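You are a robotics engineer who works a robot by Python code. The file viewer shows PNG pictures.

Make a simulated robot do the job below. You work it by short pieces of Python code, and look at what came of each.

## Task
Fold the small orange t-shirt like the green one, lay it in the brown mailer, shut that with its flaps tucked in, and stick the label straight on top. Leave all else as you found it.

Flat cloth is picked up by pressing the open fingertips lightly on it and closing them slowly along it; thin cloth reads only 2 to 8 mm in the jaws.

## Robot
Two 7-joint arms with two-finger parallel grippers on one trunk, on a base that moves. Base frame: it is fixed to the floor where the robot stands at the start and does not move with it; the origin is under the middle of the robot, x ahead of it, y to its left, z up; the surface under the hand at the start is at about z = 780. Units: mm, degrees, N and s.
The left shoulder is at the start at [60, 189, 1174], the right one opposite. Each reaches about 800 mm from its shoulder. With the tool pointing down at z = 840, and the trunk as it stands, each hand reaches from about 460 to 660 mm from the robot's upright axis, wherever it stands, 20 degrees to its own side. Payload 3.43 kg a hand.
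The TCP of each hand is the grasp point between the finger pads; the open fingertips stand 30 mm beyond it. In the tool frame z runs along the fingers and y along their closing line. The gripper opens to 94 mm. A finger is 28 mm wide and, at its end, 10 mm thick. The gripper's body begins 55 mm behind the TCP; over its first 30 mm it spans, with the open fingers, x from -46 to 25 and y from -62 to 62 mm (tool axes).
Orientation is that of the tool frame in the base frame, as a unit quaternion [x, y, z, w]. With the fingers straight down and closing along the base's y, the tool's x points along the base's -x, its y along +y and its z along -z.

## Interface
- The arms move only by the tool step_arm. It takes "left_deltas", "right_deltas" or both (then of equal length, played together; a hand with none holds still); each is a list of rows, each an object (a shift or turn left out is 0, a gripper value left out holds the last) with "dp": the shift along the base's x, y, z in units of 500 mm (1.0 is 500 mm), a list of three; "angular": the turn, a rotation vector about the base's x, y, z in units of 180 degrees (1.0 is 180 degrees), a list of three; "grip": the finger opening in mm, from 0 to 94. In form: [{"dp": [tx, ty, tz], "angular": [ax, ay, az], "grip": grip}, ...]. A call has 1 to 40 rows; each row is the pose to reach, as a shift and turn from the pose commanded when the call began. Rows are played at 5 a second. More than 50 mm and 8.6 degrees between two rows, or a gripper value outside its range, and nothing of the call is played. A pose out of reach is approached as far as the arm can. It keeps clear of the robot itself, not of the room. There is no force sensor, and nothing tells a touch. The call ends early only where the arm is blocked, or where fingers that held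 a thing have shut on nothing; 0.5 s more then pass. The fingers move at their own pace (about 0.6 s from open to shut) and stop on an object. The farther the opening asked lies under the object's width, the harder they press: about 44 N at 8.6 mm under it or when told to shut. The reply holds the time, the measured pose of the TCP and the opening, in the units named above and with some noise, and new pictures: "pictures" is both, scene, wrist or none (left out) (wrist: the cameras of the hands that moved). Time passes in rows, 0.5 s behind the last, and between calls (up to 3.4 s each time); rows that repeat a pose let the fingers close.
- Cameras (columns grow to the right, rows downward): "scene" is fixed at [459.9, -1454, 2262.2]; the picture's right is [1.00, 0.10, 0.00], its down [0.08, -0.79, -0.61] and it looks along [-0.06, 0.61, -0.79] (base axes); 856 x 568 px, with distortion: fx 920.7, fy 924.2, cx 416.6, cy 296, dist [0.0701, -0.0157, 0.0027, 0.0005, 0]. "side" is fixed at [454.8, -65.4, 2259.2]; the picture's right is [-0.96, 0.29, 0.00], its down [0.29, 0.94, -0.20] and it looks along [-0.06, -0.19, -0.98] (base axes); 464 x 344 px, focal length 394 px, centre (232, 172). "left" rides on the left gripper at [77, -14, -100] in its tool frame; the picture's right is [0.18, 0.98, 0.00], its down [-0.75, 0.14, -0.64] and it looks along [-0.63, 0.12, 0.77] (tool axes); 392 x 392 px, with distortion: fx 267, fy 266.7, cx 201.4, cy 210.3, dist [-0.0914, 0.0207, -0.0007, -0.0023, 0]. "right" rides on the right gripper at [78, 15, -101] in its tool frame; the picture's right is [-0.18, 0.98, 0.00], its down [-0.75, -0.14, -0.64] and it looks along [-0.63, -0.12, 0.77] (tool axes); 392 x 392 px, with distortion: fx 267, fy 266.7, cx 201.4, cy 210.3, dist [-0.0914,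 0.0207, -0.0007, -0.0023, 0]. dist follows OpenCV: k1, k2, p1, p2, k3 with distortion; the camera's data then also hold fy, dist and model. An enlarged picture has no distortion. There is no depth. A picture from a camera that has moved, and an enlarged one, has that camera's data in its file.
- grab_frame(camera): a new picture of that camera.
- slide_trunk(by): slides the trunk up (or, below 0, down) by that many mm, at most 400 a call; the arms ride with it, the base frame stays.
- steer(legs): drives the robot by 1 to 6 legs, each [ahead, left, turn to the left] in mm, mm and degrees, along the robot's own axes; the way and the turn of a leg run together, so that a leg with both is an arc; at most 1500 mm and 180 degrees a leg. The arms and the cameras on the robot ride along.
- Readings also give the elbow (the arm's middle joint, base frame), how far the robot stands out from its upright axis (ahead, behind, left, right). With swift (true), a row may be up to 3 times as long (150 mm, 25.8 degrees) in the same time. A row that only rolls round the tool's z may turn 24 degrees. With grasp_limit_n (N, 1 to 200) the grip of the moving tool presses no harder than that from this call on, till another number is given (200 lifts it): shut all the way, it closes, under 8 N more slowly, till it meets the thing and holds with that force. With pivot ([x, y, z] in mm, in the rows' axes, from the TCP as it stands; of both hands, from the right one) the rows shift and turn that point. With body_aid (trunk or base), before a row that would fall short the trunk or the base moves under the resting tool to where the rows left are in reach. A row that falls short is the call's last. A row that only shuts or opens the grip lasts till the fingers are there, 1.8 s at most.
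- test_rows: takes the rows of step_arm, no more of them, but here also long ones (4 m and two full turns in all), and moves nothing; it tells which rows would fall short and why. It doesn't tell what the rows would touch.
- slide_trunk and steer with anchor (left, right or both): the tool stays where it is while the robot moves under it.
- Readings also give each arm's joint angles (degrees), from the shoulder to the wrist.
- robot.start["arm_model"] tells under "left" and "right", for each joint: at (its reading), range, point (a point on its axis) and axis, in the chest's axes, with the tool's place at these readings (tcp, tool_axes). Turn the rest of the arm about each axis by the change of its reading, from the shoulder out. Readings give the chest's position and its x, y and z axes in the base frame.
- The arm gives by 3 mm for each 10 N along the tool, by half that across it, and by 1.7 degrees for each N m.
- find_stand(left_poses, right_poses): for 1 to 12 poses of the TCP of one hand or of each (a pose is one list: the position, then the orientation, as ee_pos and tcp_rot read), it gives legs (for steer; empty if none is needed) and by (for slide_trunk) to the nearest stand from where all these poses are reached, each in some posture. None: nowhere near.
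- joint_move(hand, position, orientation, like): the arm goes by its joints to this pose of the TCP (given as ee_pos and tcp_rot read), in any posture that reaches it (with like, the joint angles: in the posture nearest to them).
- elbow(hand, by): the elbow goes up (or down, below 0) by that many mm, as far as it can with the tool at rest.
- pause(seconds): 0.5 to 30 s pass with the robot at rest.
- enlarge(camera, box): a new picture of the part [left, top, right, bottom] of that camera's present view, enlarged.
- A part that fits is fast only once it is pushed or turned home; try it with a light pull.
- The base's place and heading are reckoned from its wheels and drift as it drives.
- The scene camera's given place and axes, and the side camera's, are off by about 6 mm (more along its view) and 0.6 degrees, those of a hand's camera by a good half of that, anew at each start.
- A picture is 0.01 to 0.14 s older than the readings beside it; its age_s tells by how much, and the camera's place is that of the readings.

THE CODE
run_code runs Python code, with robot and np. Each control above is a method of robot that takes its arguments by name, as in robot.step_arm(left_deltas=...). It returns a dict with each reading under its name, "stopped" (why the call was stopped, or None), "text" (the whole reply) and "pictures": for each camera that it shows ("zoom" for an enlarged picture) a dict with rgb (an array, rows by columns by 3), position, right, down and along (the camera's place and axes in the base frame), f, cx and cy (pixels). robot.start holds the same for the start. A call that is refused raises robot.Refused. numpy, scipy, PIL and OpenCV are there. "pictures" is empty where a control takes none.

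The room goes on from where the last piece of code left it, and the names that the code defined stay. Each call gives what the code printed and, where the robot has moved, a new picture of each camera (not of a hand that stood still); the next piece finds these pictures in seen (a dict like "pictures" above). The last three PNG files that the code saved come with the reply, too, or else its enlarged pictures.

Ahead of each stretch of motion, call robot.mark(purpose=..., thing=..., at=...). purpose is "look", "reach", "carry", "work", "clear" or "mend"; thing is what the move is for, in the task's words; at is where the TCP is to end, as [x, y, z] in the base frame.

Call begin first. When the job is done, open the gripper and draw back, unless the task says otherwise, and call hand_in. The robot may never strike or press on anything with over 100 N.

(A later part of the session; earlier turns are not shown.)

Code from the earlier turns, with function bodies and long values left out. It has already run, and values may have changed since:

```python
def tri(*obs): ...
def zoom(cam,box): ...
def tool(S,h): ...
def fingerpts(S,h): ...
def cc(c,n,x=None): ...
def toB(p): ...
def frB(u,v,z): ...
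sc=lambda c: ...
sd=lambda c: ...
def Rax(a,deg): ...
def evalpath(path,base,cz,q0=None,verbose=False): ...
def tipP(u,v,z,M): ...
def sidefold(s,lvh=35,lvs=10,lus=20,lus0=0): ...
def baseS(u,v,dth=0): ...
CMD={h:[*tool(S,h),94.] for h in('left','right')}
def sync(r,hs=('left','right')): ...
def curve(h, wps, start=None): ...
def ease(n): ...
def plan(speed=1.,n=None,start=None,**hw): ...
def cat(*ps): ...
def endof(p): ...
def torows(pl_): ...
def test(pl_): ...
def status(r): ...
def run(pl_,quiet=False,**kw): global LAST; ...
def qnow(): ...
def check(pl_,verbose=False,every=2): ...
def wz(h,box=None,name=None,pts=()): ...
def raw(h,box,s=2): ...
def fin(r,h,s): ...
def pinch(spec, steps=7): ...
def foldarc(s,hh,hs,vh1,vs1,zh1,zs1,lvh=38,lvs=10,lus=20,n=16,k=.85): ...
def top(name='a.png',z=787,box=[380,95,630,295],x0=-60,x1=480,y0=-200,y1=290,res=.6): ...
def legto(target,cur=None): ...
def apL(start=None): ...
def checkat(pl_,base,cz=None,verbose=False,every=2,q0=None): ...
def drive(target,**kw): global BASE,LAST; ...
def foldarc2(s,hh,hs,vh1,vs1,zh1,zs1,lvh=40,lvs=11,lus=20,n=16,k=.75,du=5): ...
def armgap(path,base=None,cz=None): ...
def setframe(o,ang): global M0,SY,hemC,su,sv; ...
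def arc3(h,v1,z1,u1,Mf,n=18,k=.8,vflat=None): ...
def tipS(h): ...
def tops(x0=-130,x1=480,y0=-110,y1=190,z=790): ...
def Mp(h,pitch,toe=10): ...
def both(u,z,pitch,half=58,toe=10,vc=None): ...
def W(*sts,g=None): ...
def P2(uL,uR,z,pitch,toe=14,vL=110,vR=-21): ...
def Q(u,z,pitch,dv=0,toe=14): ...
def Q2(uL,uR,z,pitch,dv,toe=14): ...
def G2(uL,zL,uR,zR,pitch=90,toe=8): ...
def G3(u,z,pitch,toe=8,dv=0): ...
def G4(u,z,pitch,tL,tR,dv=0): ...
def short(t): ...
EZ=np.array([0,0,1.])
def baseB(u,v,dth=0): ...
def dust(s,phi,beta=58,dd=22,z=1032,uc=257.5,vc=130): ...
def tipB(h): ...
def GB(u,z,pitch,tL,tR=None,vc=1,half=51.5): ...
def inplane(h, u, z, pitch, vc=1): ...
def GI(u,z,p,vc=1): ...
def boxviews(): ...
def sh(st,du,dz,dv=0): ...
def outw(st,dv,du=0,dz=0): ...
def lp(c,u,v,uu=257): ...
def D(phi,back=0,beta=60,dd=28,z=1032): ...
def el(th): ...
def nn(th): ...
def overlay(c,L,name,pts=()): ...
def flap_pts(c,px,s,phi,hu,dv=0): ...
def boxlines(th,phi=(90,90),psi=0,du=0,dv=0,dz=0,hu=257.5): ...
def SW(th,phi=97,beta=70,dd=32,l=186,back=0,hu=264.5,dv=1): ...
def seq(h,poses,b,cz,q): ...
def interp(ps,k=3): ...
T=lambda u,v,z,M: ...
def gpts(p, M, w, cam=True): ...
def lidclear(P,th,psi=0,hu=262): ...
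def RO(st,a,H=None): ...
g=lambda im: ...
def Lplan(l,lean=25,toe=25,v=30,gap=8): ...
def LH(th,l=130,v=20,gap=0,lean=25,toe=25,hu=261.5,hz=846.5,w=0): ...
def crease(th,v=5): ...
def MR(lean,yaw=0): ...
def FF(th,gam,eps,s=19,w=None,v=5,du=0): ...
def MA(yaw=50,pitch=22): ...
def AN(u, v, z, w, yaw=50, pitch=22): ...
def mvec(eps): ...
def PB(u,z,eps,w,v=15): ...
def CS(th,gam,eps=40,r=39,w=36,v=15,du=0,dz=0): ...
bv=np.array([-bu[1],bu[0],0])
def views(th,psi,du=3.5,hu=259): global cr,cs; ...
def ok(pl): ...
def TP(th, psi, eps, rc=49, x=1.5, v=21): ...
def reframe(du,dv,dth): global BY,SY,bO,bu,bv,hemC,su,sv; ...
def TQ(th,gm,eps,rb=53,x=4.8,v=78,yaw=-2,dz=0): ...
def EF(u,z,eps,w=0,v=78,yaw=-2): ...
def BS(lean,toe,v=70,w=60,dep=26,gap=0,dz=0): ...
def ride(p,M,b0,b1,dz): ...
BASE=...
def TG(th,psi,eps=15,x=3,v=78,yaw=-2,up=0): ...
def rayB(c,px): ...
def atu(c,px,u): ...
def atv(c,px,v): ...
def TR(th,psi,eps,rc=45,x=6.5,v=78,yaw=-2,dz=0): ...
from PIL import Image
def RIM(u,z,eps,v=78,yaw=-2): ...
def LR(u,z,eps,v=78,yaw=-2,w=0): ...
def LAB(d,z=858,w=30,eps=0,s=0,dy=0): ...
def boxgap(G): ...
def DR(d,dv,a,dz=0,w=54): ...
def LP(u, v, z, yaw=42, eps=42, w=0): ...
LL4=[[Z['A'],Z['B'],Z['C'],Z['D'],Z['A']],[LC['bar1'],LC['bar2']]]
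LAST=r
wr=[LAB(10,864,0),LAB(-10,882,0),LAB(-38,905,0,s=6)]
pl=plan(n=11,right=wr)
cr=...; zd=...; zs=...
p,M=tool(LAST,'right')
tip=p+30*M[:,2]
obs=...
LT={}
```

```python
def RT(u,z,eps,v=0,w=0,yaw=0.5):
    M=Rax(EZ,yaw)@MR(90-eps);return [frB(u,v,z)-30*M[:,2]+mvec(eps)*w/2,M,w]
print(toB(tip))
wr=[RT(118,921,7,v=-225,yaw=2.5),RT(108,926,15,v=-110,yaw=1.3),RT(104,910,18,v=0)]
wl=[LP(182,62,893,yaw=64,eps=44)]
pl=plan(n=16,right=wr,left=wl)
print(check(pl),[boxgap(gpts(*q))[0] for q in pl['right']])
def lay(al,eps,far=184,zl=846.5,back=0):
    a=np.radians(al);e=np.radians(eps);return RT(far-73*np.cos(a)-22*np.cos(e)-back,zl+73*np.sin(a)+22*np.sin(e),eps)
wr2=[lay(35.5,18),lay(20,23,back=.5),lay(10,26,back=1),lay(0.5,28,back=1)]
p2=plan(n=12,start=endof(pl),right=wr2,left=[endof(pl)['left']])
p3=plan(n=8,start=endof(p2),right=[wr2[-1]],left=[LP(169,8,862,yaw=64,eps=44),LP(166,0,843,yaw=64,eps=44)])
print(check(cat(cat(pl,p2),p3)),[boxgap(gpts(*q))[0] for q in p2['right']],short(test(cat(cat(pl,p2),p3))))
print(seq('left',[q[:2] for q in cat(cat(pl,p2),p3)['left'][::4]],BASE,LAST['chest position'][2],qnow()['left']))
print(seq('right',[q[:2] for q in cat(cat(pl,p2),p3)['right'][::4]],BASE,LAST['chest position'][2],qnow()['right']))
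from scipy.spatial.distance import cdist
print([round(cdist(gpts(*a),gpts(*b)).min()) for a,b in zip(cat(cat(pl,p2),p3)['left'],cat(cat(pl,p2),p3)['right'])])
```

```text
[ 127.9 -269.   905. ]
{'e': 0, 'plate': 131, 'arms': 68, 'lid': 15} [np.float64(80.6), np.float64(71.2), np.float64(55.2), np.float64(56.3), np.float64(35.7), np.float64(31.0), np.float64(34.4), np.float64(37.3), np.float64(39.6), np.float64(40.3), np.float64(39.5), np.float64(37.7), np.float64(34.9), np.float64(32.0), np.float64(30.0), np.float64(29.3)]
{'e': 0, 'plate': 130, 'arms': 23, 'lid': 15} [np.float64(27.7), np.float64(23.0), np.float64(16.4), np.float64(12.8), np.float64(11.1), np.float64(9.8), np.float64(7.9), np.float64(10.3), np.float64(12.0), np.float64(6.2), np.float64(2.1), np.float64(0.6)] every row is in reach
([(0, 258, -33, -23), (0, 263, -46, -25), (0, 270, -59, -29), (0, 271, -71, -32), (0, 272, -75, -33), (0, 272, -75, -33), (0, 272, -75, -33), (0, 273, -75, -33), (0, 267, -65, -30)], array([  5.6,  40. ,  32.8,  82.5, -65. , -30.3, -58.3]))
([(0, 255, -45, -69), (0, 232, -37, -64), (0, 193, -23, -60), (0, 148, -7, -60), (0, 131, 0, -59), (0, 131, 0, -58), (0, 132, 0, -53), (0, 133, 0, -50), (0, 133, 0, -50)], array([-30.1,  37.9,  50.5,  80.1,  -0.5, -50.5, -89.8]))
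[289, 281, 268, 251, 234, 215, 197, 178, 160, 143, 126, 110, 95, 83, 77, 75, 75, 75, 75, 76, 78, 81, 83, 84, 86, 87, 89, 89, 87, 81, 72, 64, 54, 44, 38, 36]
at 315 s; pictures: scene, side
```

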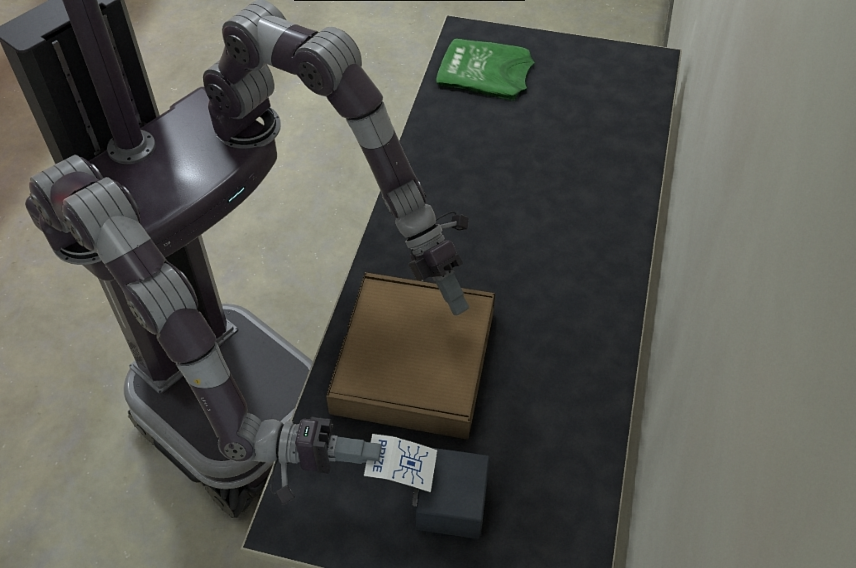

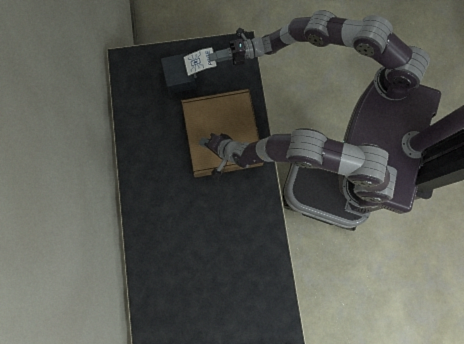

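```python
wl=[LP(184,64,890,yaw=72,eps=44)]
pl=plan(n=16,right=wr,left=wl)
if ok(pl):
    robot.mark(purpose='carry',thing='label',at=list(map(float,wr[-1][0])))
    r=run(pl)
    p,M=tool(LAST,'right');tip=p+30*M[:,2]
    tgt=[[frB(70,38,847),frB(184,38,847),frB(184,-38,847),frB(70,-38,847),frB(70,38,847)]]
    cr=cc(raw('right',[100,0,360,260]),'right');overlay(cr,tgt,'a.png',fingerpts(LAST,'right'))
    zs=sc(raw('scene',[320,265,510,445],2));overlay(zs,tgt+boxlines(0,(89,89),90)[:5],'c.png')
    zd=sd(zoom('side',[175,85,275,180]));overlay(zd,tgt,'b.png')
```

```text
left pos [ 414.5 -424.1  917.1] meas-cmd [-0.1 -0.5  0.1] rot 0.2 w 0.0 q [15.6, 40.2, 25.8, 86.2, -88.3, -37.4, -49.7]
right pos [ 302.1 -489.   919.3] meas-cmd [-0.4  0.5  0. ] rot 0.3 w 0.3 q [-30.4, 31.9, 55.1, 79.7, -0.4, -58.7, -90.0]
t 318.7 chest [-166.1, -246.8, 1129.9] base [-168.3, -246.2, -36.4] stopped None
at 319 s; pictures: scene, right, left, side, a.png, c.png, b.png
```

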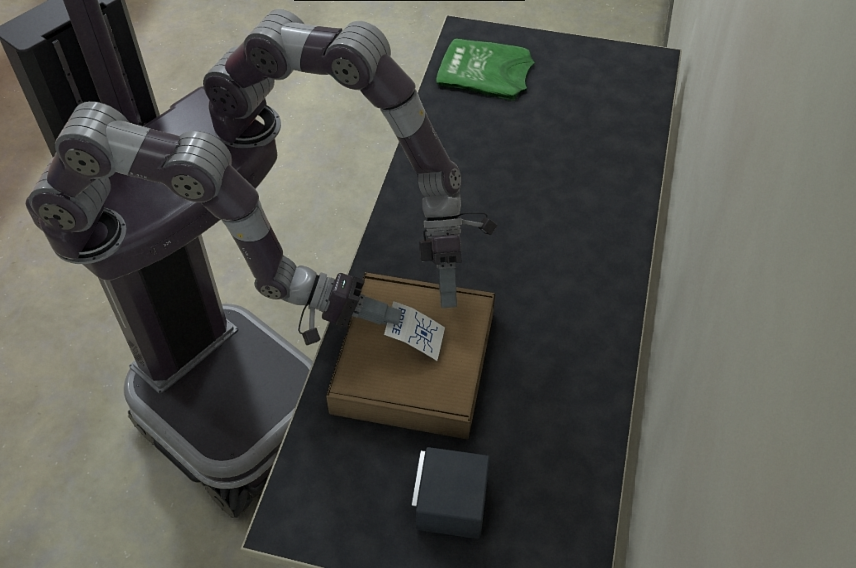

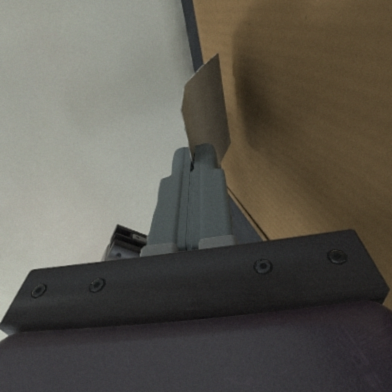

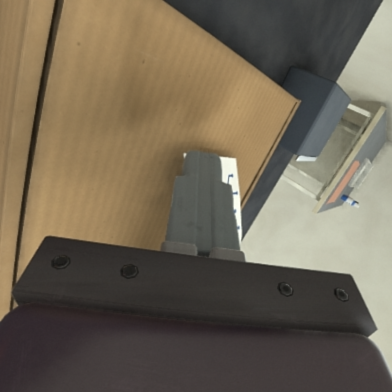

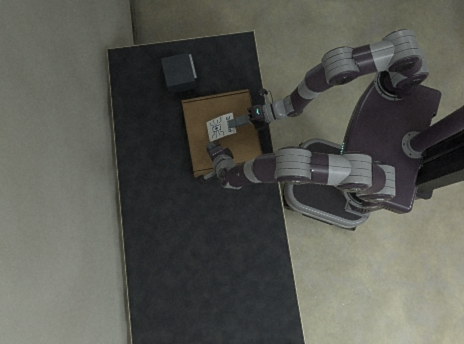

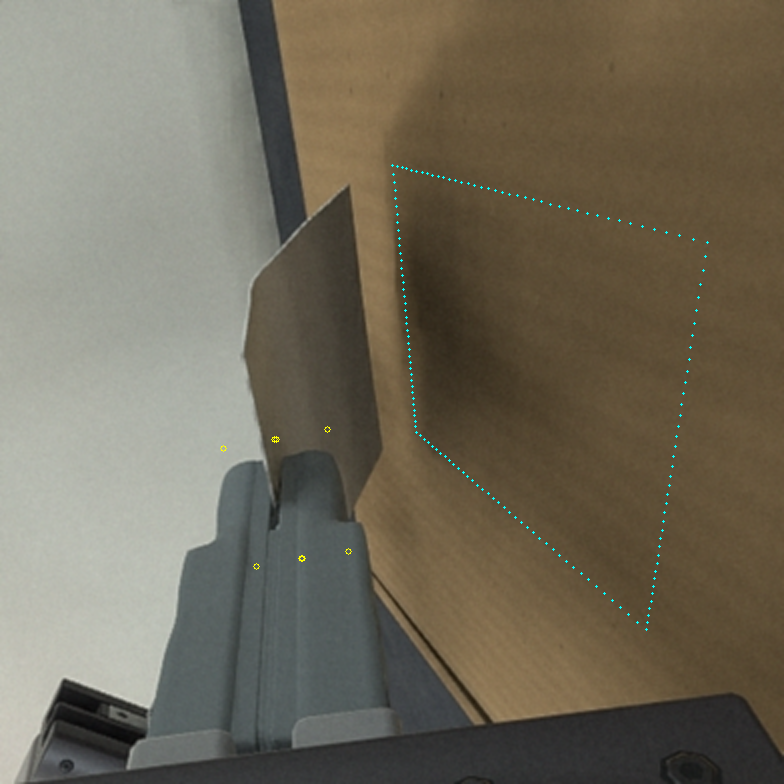

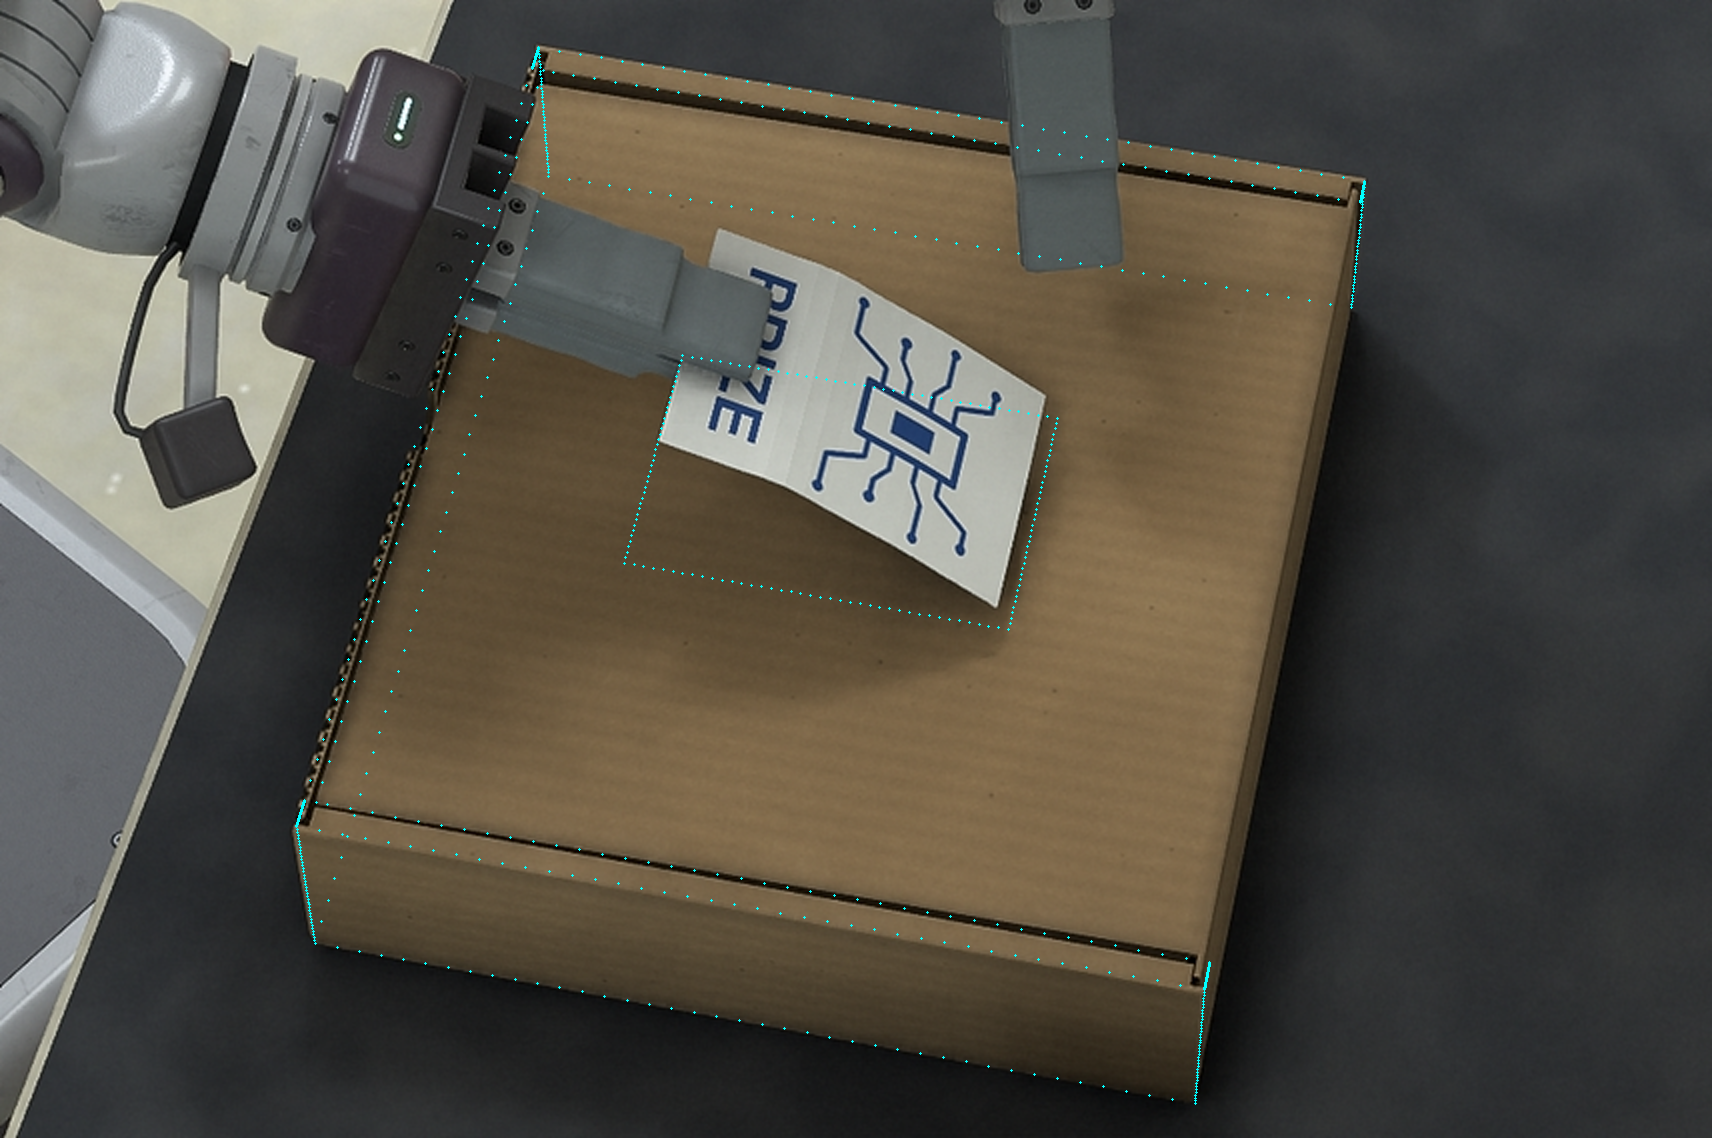

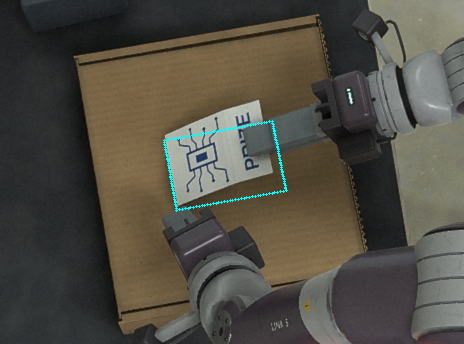

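```python
wr2=[lay(38,18),lay(22,22,back=.5),lay(11,25,back=1),lay(1.0,27,back=1)]
p2=plan(n=12,right=wr2)
if ok(p2):
    robot.mark(purpose='carry',thing='label',at=list(map(float,wr2[-1][0])))
    r=run(p2)
    cr=cc(raw('right',[100,0,360,260]),'right');overlay(cr,tgt,'a.png',fingerpts(LAST,'right'))
    zs=sc(raw('scene',[320,265,510,445],2));overlay(zs,tgt+boxlines(0,(89,89),90)[:5],'c.png')
    zd=sd(zoom('side',[175,85,275,180]));overlay(zd,tgt,'b.png')
```

```text
left pos [ 414.4 -424.2  917.2] meas-cmd [-0.2 -0.6  0.2] rot 0.1 w 0.0 q [15.6, 40.2, 25.8, 86.2, -88.3, -37.4, -49.7]
right pos [ 289.9 -488.2  871.1] meas-cmd [-0.9 -0.  -0.3] rot 0.4 w 0.3 q [-30.6, 36.3, 54.1, 78.3, 0.4, -52.0, -90.3]
t 321.5 chest [-166.2, -246.9, 1129.9] base [-168.3, -246.2, -36.4] stopped None
at 321 s; pictures: scene, right, side, a.png, c.png, b.png
```

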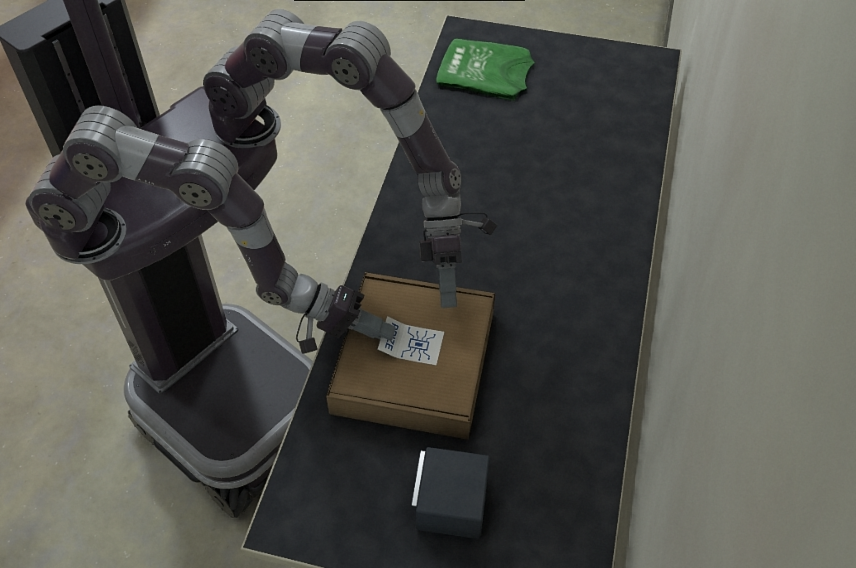

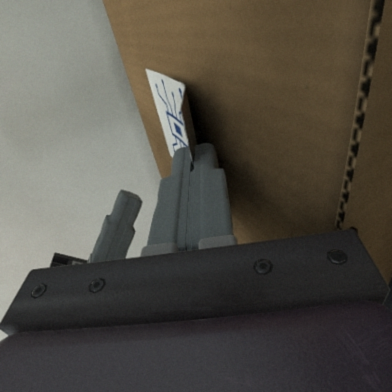

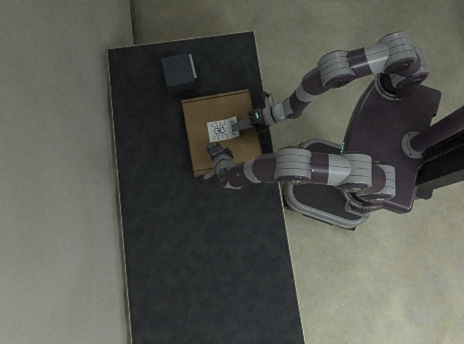

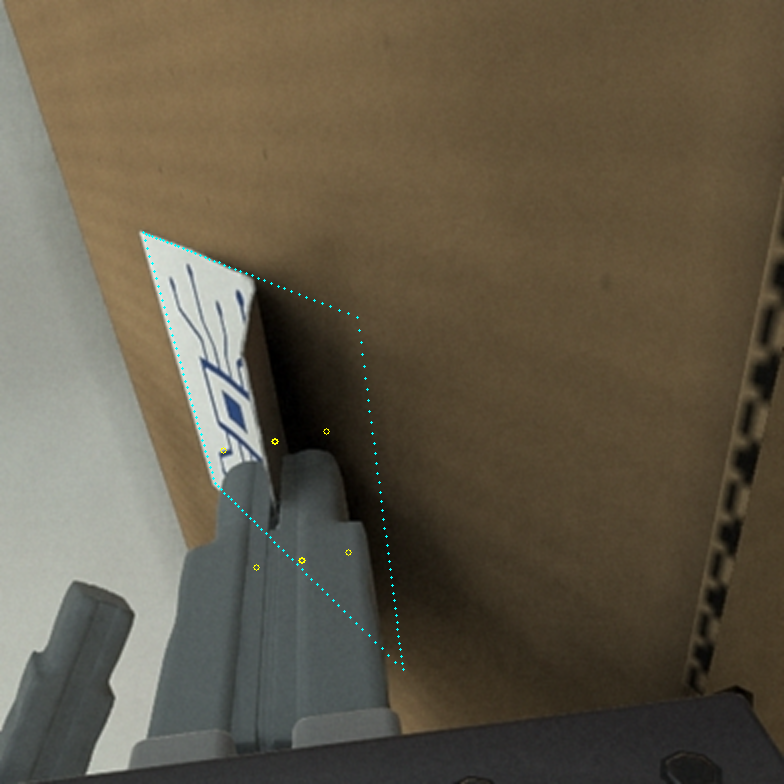

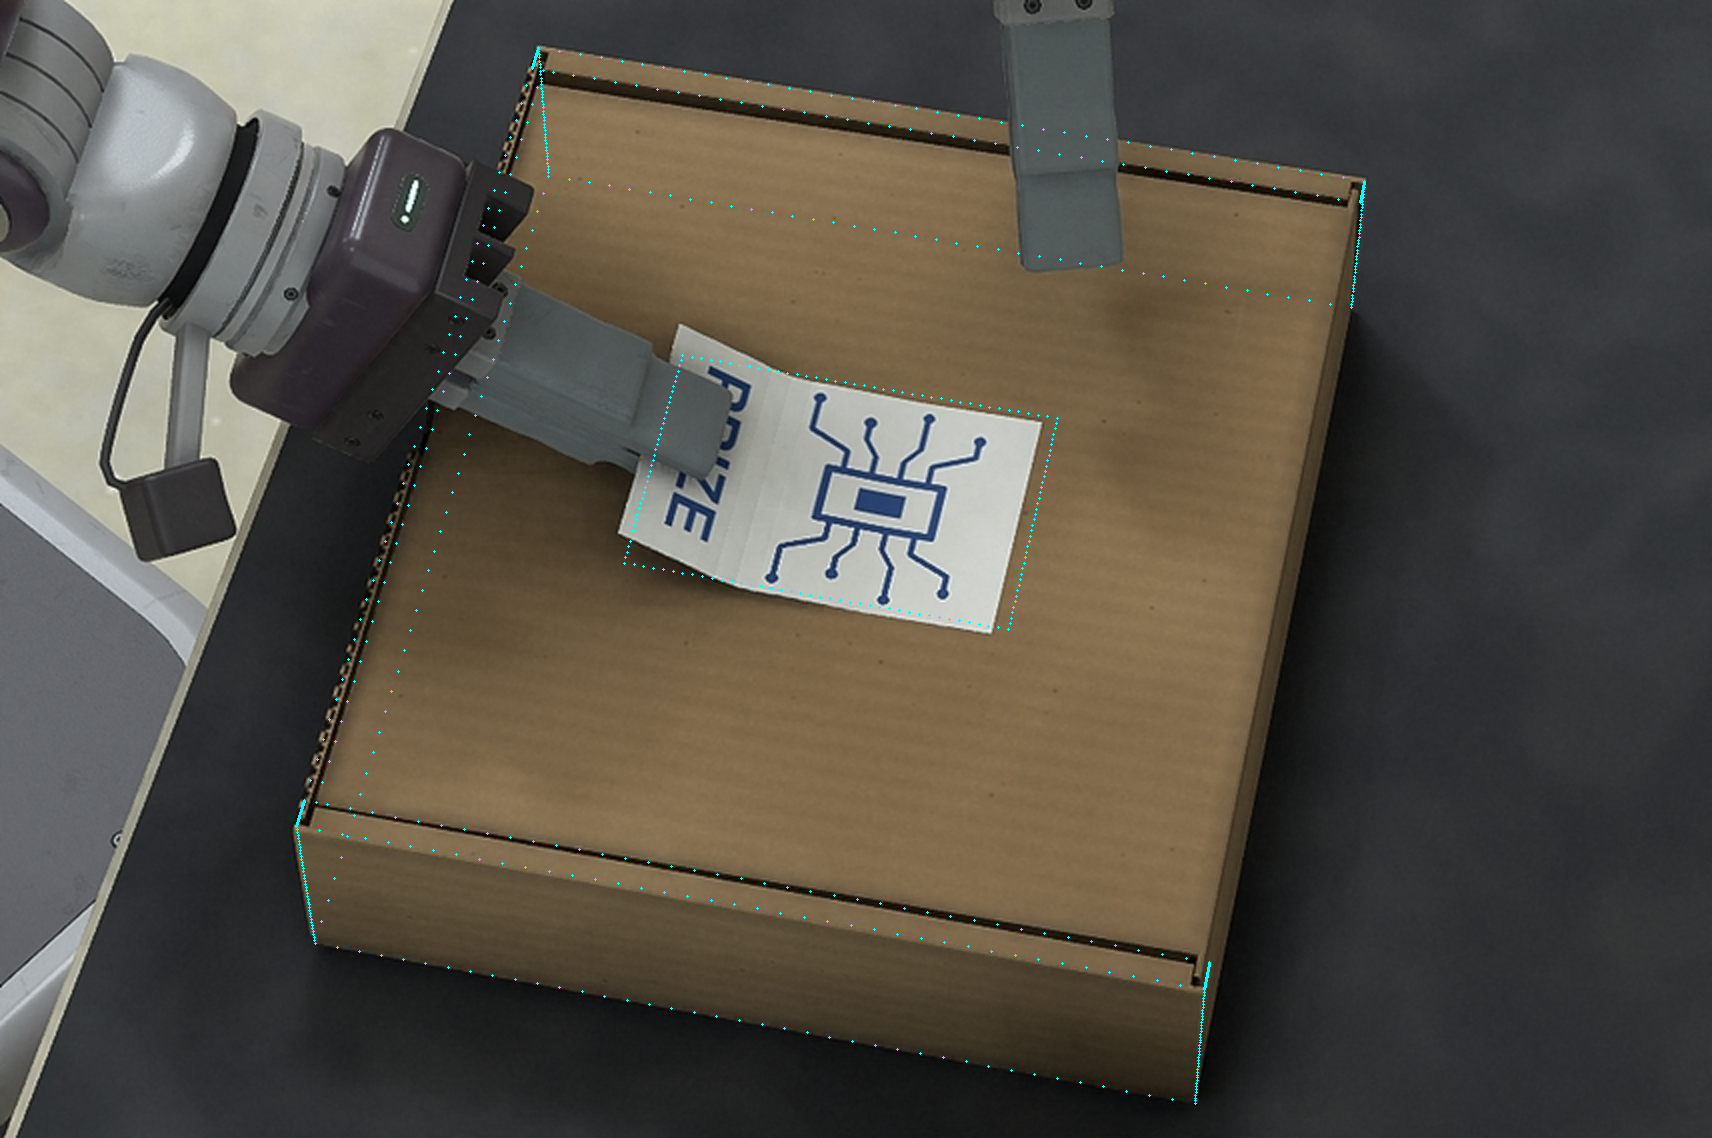

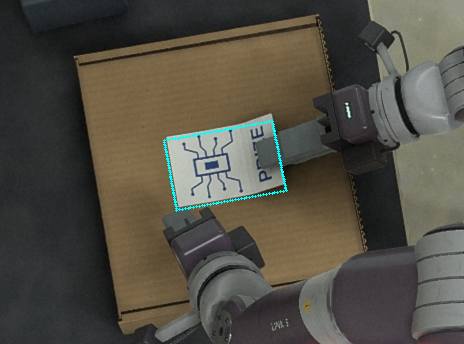

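```python
wl=[LP(169,14,864,yaw=72,eps=44),LP(166,-1,851,yaw=72,eps=44),LP(166,-2,842.5,yaw=72,eps=44)]
p3=plan(n=11,left=wl)
print(check(p3),[round(cdist(gpts(*a),gpts(*CMD['right'])).min()) for a in p3['left']])
if ok(p3):
    robot.mark(purpose='work',thing='label',at=list(map(float,wl[-1][0])))
    r=run(p3)
    cr=cc(raw('right',[100,0,360,260]),'right');overlay(cr,tgt,'a.png',fingerpts(LAST,'right'))
    zs=sc(raw('scene',[320,265,510,445],2));overlay(zs,tgt+boxlines(0,(89,89),90)[:5],'c.png',fingerpts(LAST,'left'))
```

```text
{'e': 0, 'plate': 130, 'arms': 28, 'lid': -2} [90, 86, 79, 72, 67, 62, 57, 52, 48, 45, 44]
left pos [ 389.5 -486.   876. ] meas-cmd [0.2 1.1 6.5] rot 0.5 w 0.0 q [6.5, 45.8, 29.6, 79.4, -75.2, -34.0, -55.7]
right pos [ 289.9 -488.5  870.4] meas-cmd [-0.9 -0.3 -1. ] rot 0.3 w 0.3 q [-30.5, 36.6, 53.9, 77.9, 0.2, -51.6, -90.2]
t 323.9 chest [-167.4, -246.0, 1130.1] base [-168.3, -246.1, -36.4] stopped None
at 324 s; pictures: scene, left, side, a.png, c.png
```

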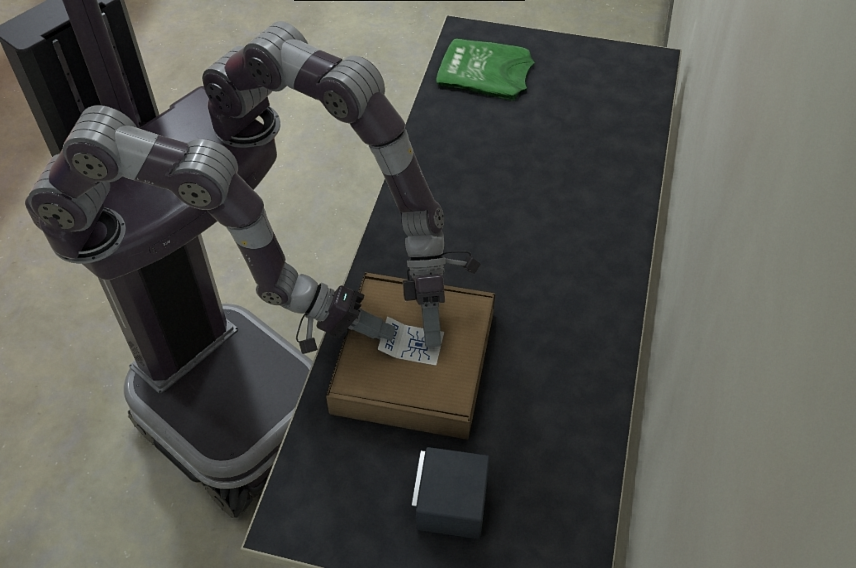

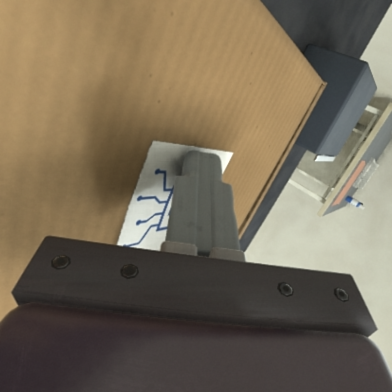

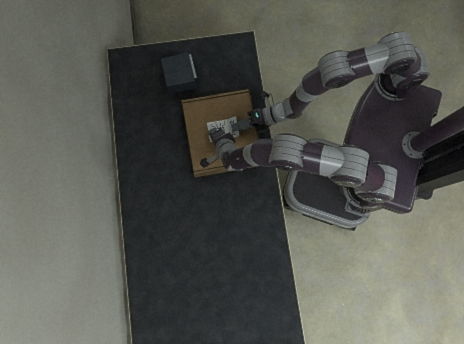

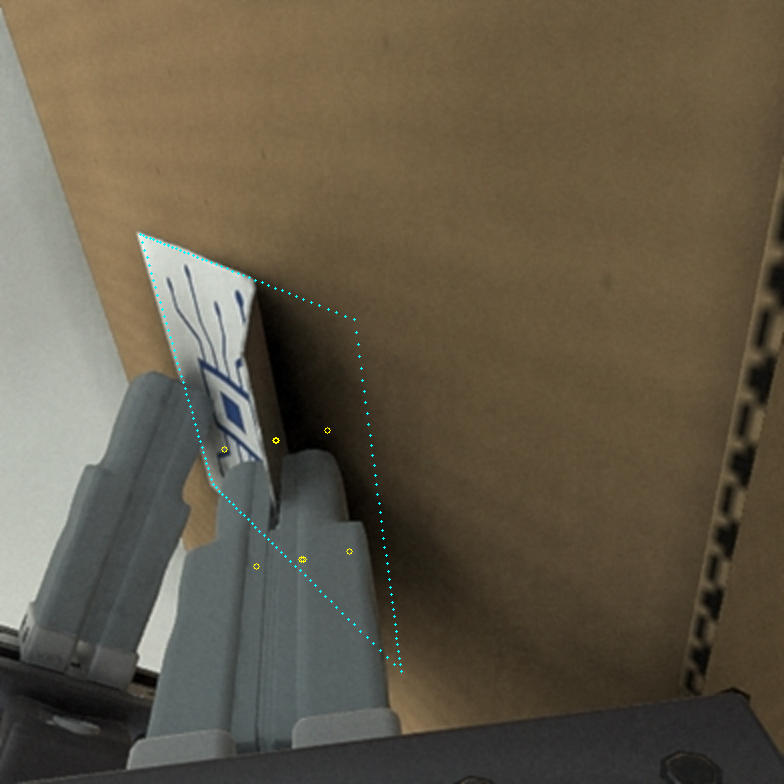

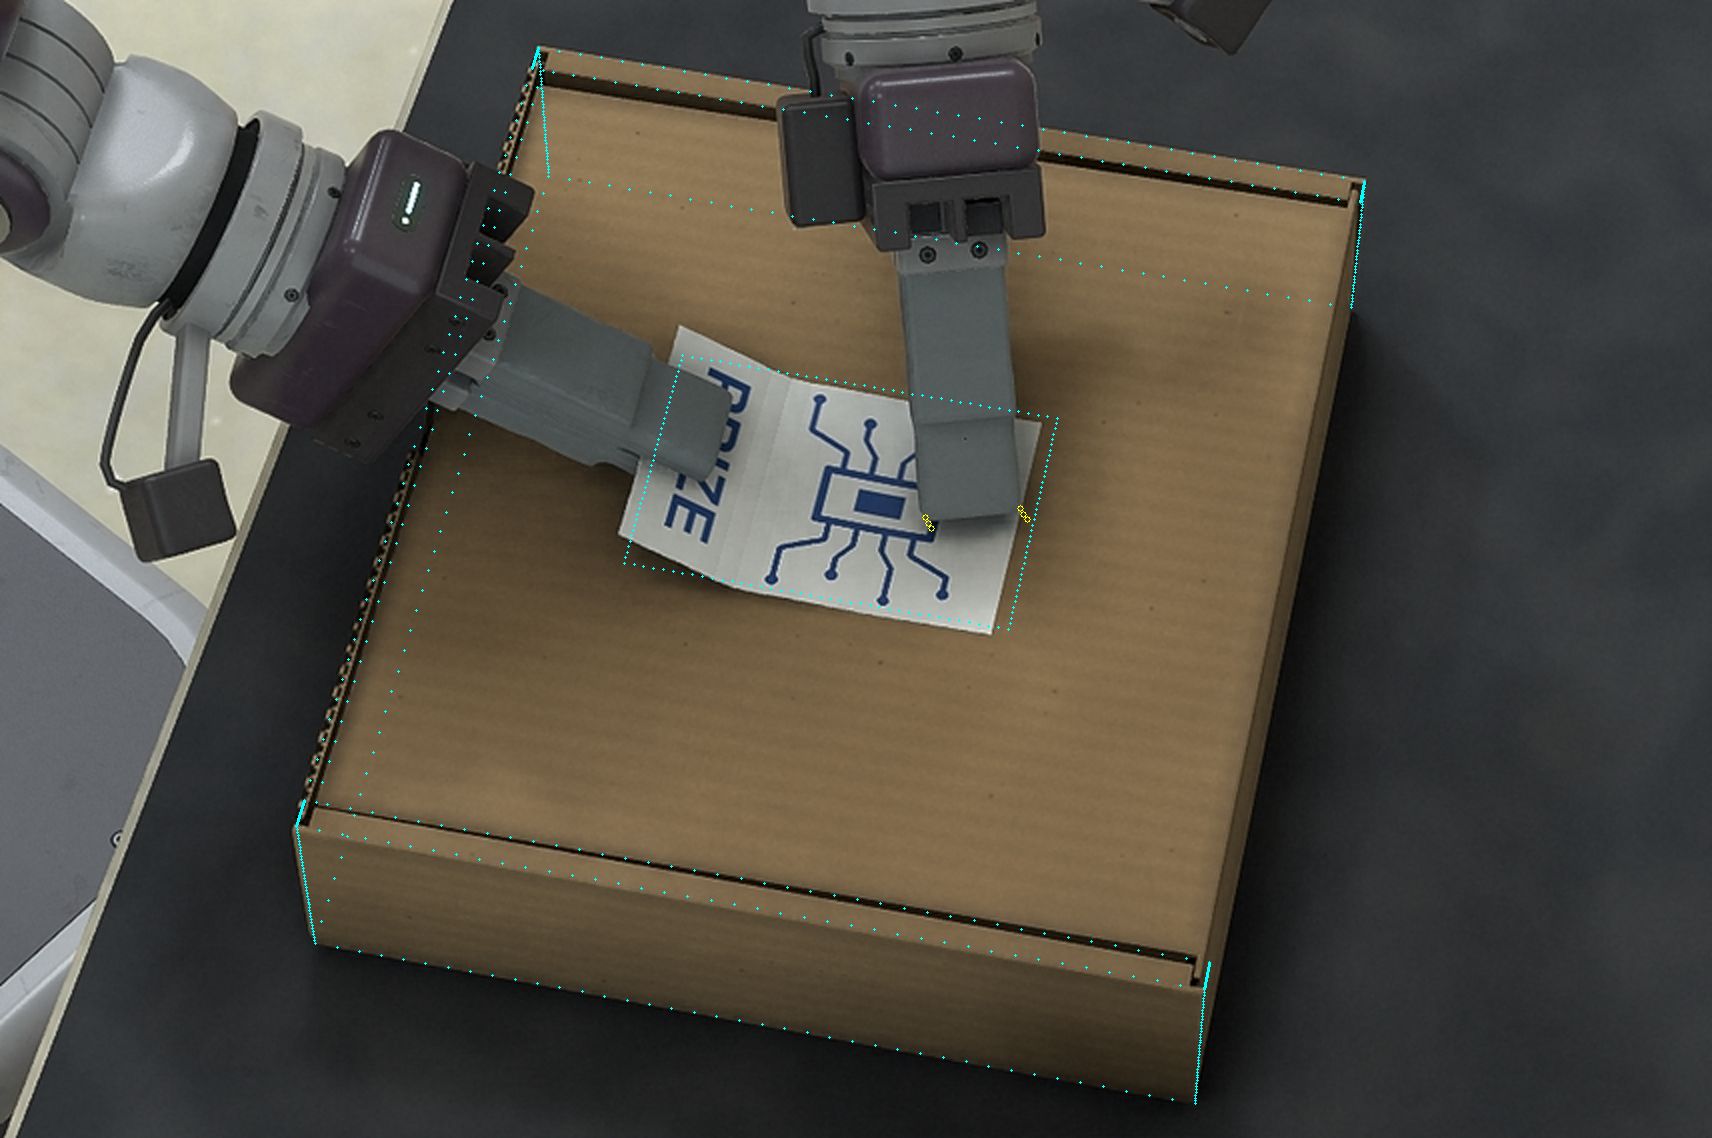

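```python
p0,M0=CMD['right'][0].copy(),CMD['right'][1].copy();m=mvec(27);t=M0[:,2]
pl={'right':[(p0+m*2,M0,0.),(p0+m*6,M0,13.),(p0+m*7-t*1,M0,14.)]}
wr=[[p0+m*7-t*30,M0,16],[p0+m*12-t*70-bv*12,M0,30],RT(-35,935,27,v=-75,w=50)]
p2=plan(n=11,start={'right':list(pl['right'][-1])},right=wr)
pl=cat(pl,p2)
print(check(pl),[boxgap(gpts(*q))[0] for q in pl['right']])
if ok(pl):
    robot.mark(purpose='clear',thing='label',at=list(map(float,wr[-1][0])))
    r=run(pl)
    cr=cc(raw('right',[100,60,360,320]),'right');overlay(cr,tgt,'a.png')
    zs=sc(raw('scene',[320,265,510,445],2));overlay(zs,tgt+boxlines(0,(89,89),90)[:5],'c.png',fingerpts(LAST,'left'))
```

```text
{'e': 0, 'plate': 90, 'arms': 24, 'lid': 15} [np.float64(2.6), np.float64(0.4), np.float64(1.3), np.float64(2.7), np.float64(7.2), np.float64(14.8), np.float64(23.1), np.float64(32.1), np.float64(42.1), np.float64(52.2), np.float64(62.4), np.float64(71.1), np.float64(76.3), np.float64(78.1)]
left pos [ 389.6 -486.1  876. ] meas-cmd [0.3 1.  6.5] rot 0.5 w 0.0 q [6.5, 45.9, 29.5, 79.3, -75.3, -34.0, -55.7]
right pos [ 168.8 -550.1  970.9] meas-cmd [-0.2 -0.2  0. ] rot 0.4 w 50.2 q [-12.4, 5.4, 58.2, 109.5, -19.4, -56.8, -87.6]
t 327.6 chest [-168.2, -245.7, 1129.8] base [-168.3, -246.2, -36.4] stopped None
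at 328 s; pictures: scene, right, side, a.png, c.png
```

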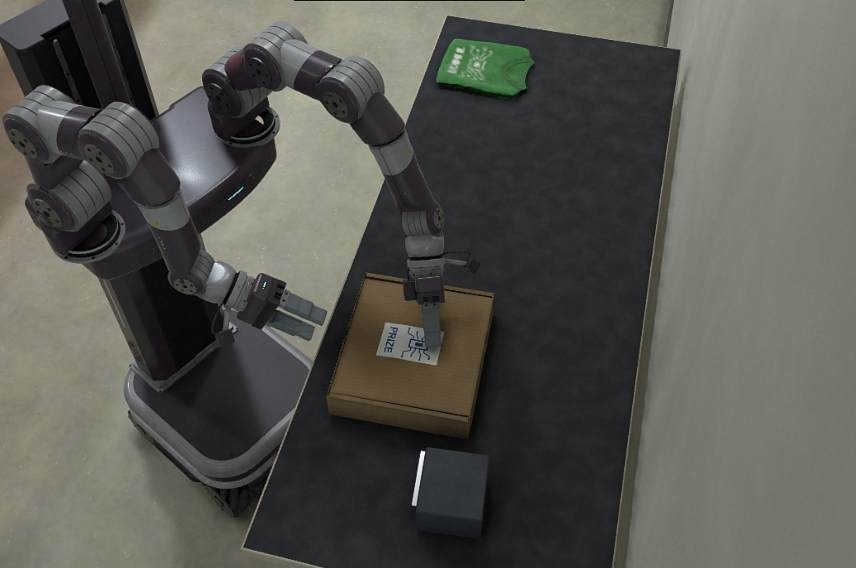

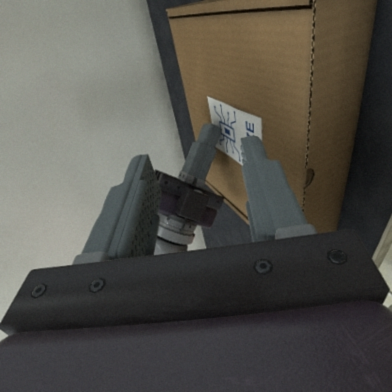

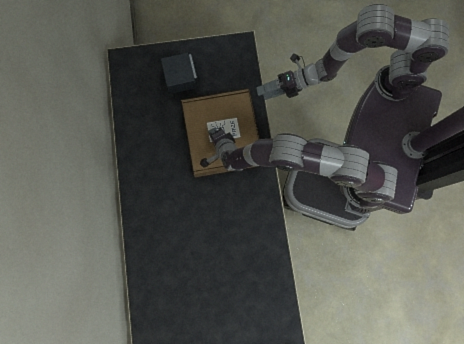

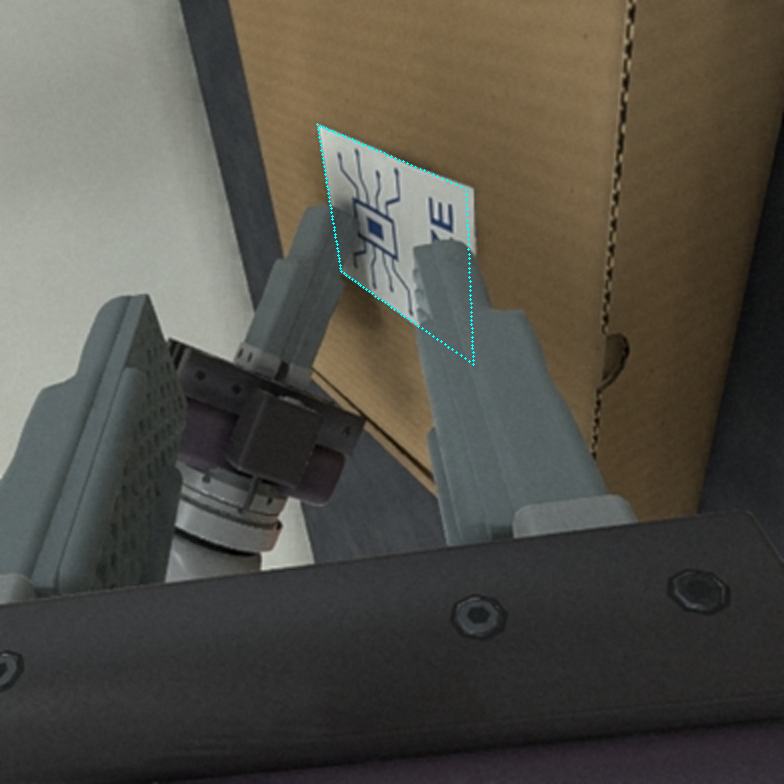

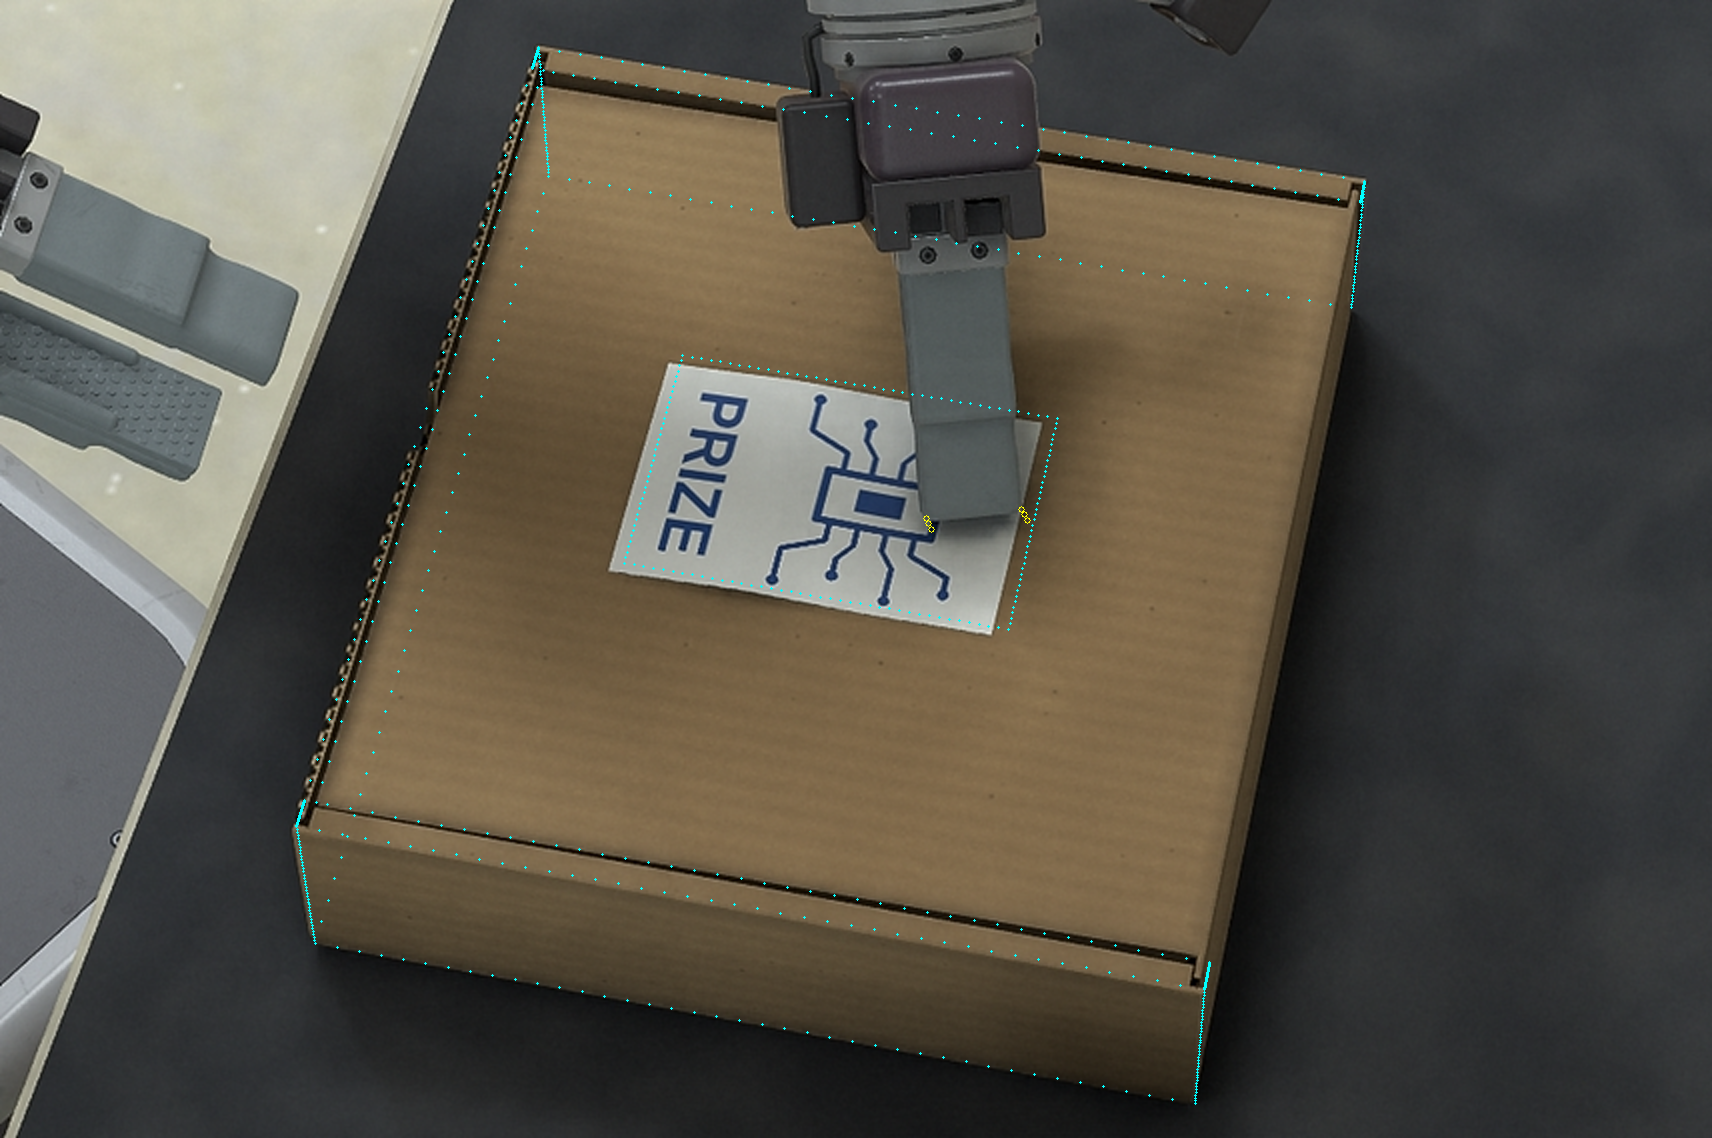

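```python
def dab(u0,u1,start=None):
    w=[LP(u0-3,-2,856,yaw=72,eps=44),LP((u0+u1)/2,-2,861,yaw=72,eps=44),LP(u1+1,-2,855,yaw=72,eps=44),LP(u1,-2,843,yaw=72,eps=44)]
    p=plan(n=9,start=start,left=w);p['left']+=[p['left'][-1]]*2;return p
d1=dab(166,126);d2=dab(126,87,endof(d1));pl=cat(d1,d2)
print(check(pl))
if ok(pl):
    robot.mark(purpose='work',thing='label',at=list(map(float,pl['left'][-1][0])))
    r=run(pl)
    cr=cc(raw('right',[180,70,290,180]),'right');Image.fromarray(cr['rgb']).save('a.png')
    zs=sc(raw('scene',[320,265,510,445],2));overlay(zs,tgt+boxlines(0,(89,89),90)[:5],'c.png',fingerpts(LAST,'left'))
```

```text
{'e': 0, 'plate': 99, 'arms': 100, 'lid': 15}
left pos [ 310.  -478.7  874.4] meas-cmd [-0.8 -0.4  4.4] rot 0.5 w 0.0 q [1.3, 32.8, 43.5, 88.6, -56.3, -36.7, -72.8]
right pos [ 168.7 -550.4  970.7] meas-cmd [-0.3 -0.5 -0.2] rot 0.4 w 50.2 q [-12.4, 5.5, 58.2, 109.5, -19.4, -56.8, -87.6]
t 332.1 chest [-168.4, -246.2, 1129.9] base [-168.4, -246.1, -36.4] stopped None
at 332 s; pictures: scene, left, side, a.png, c.png
```

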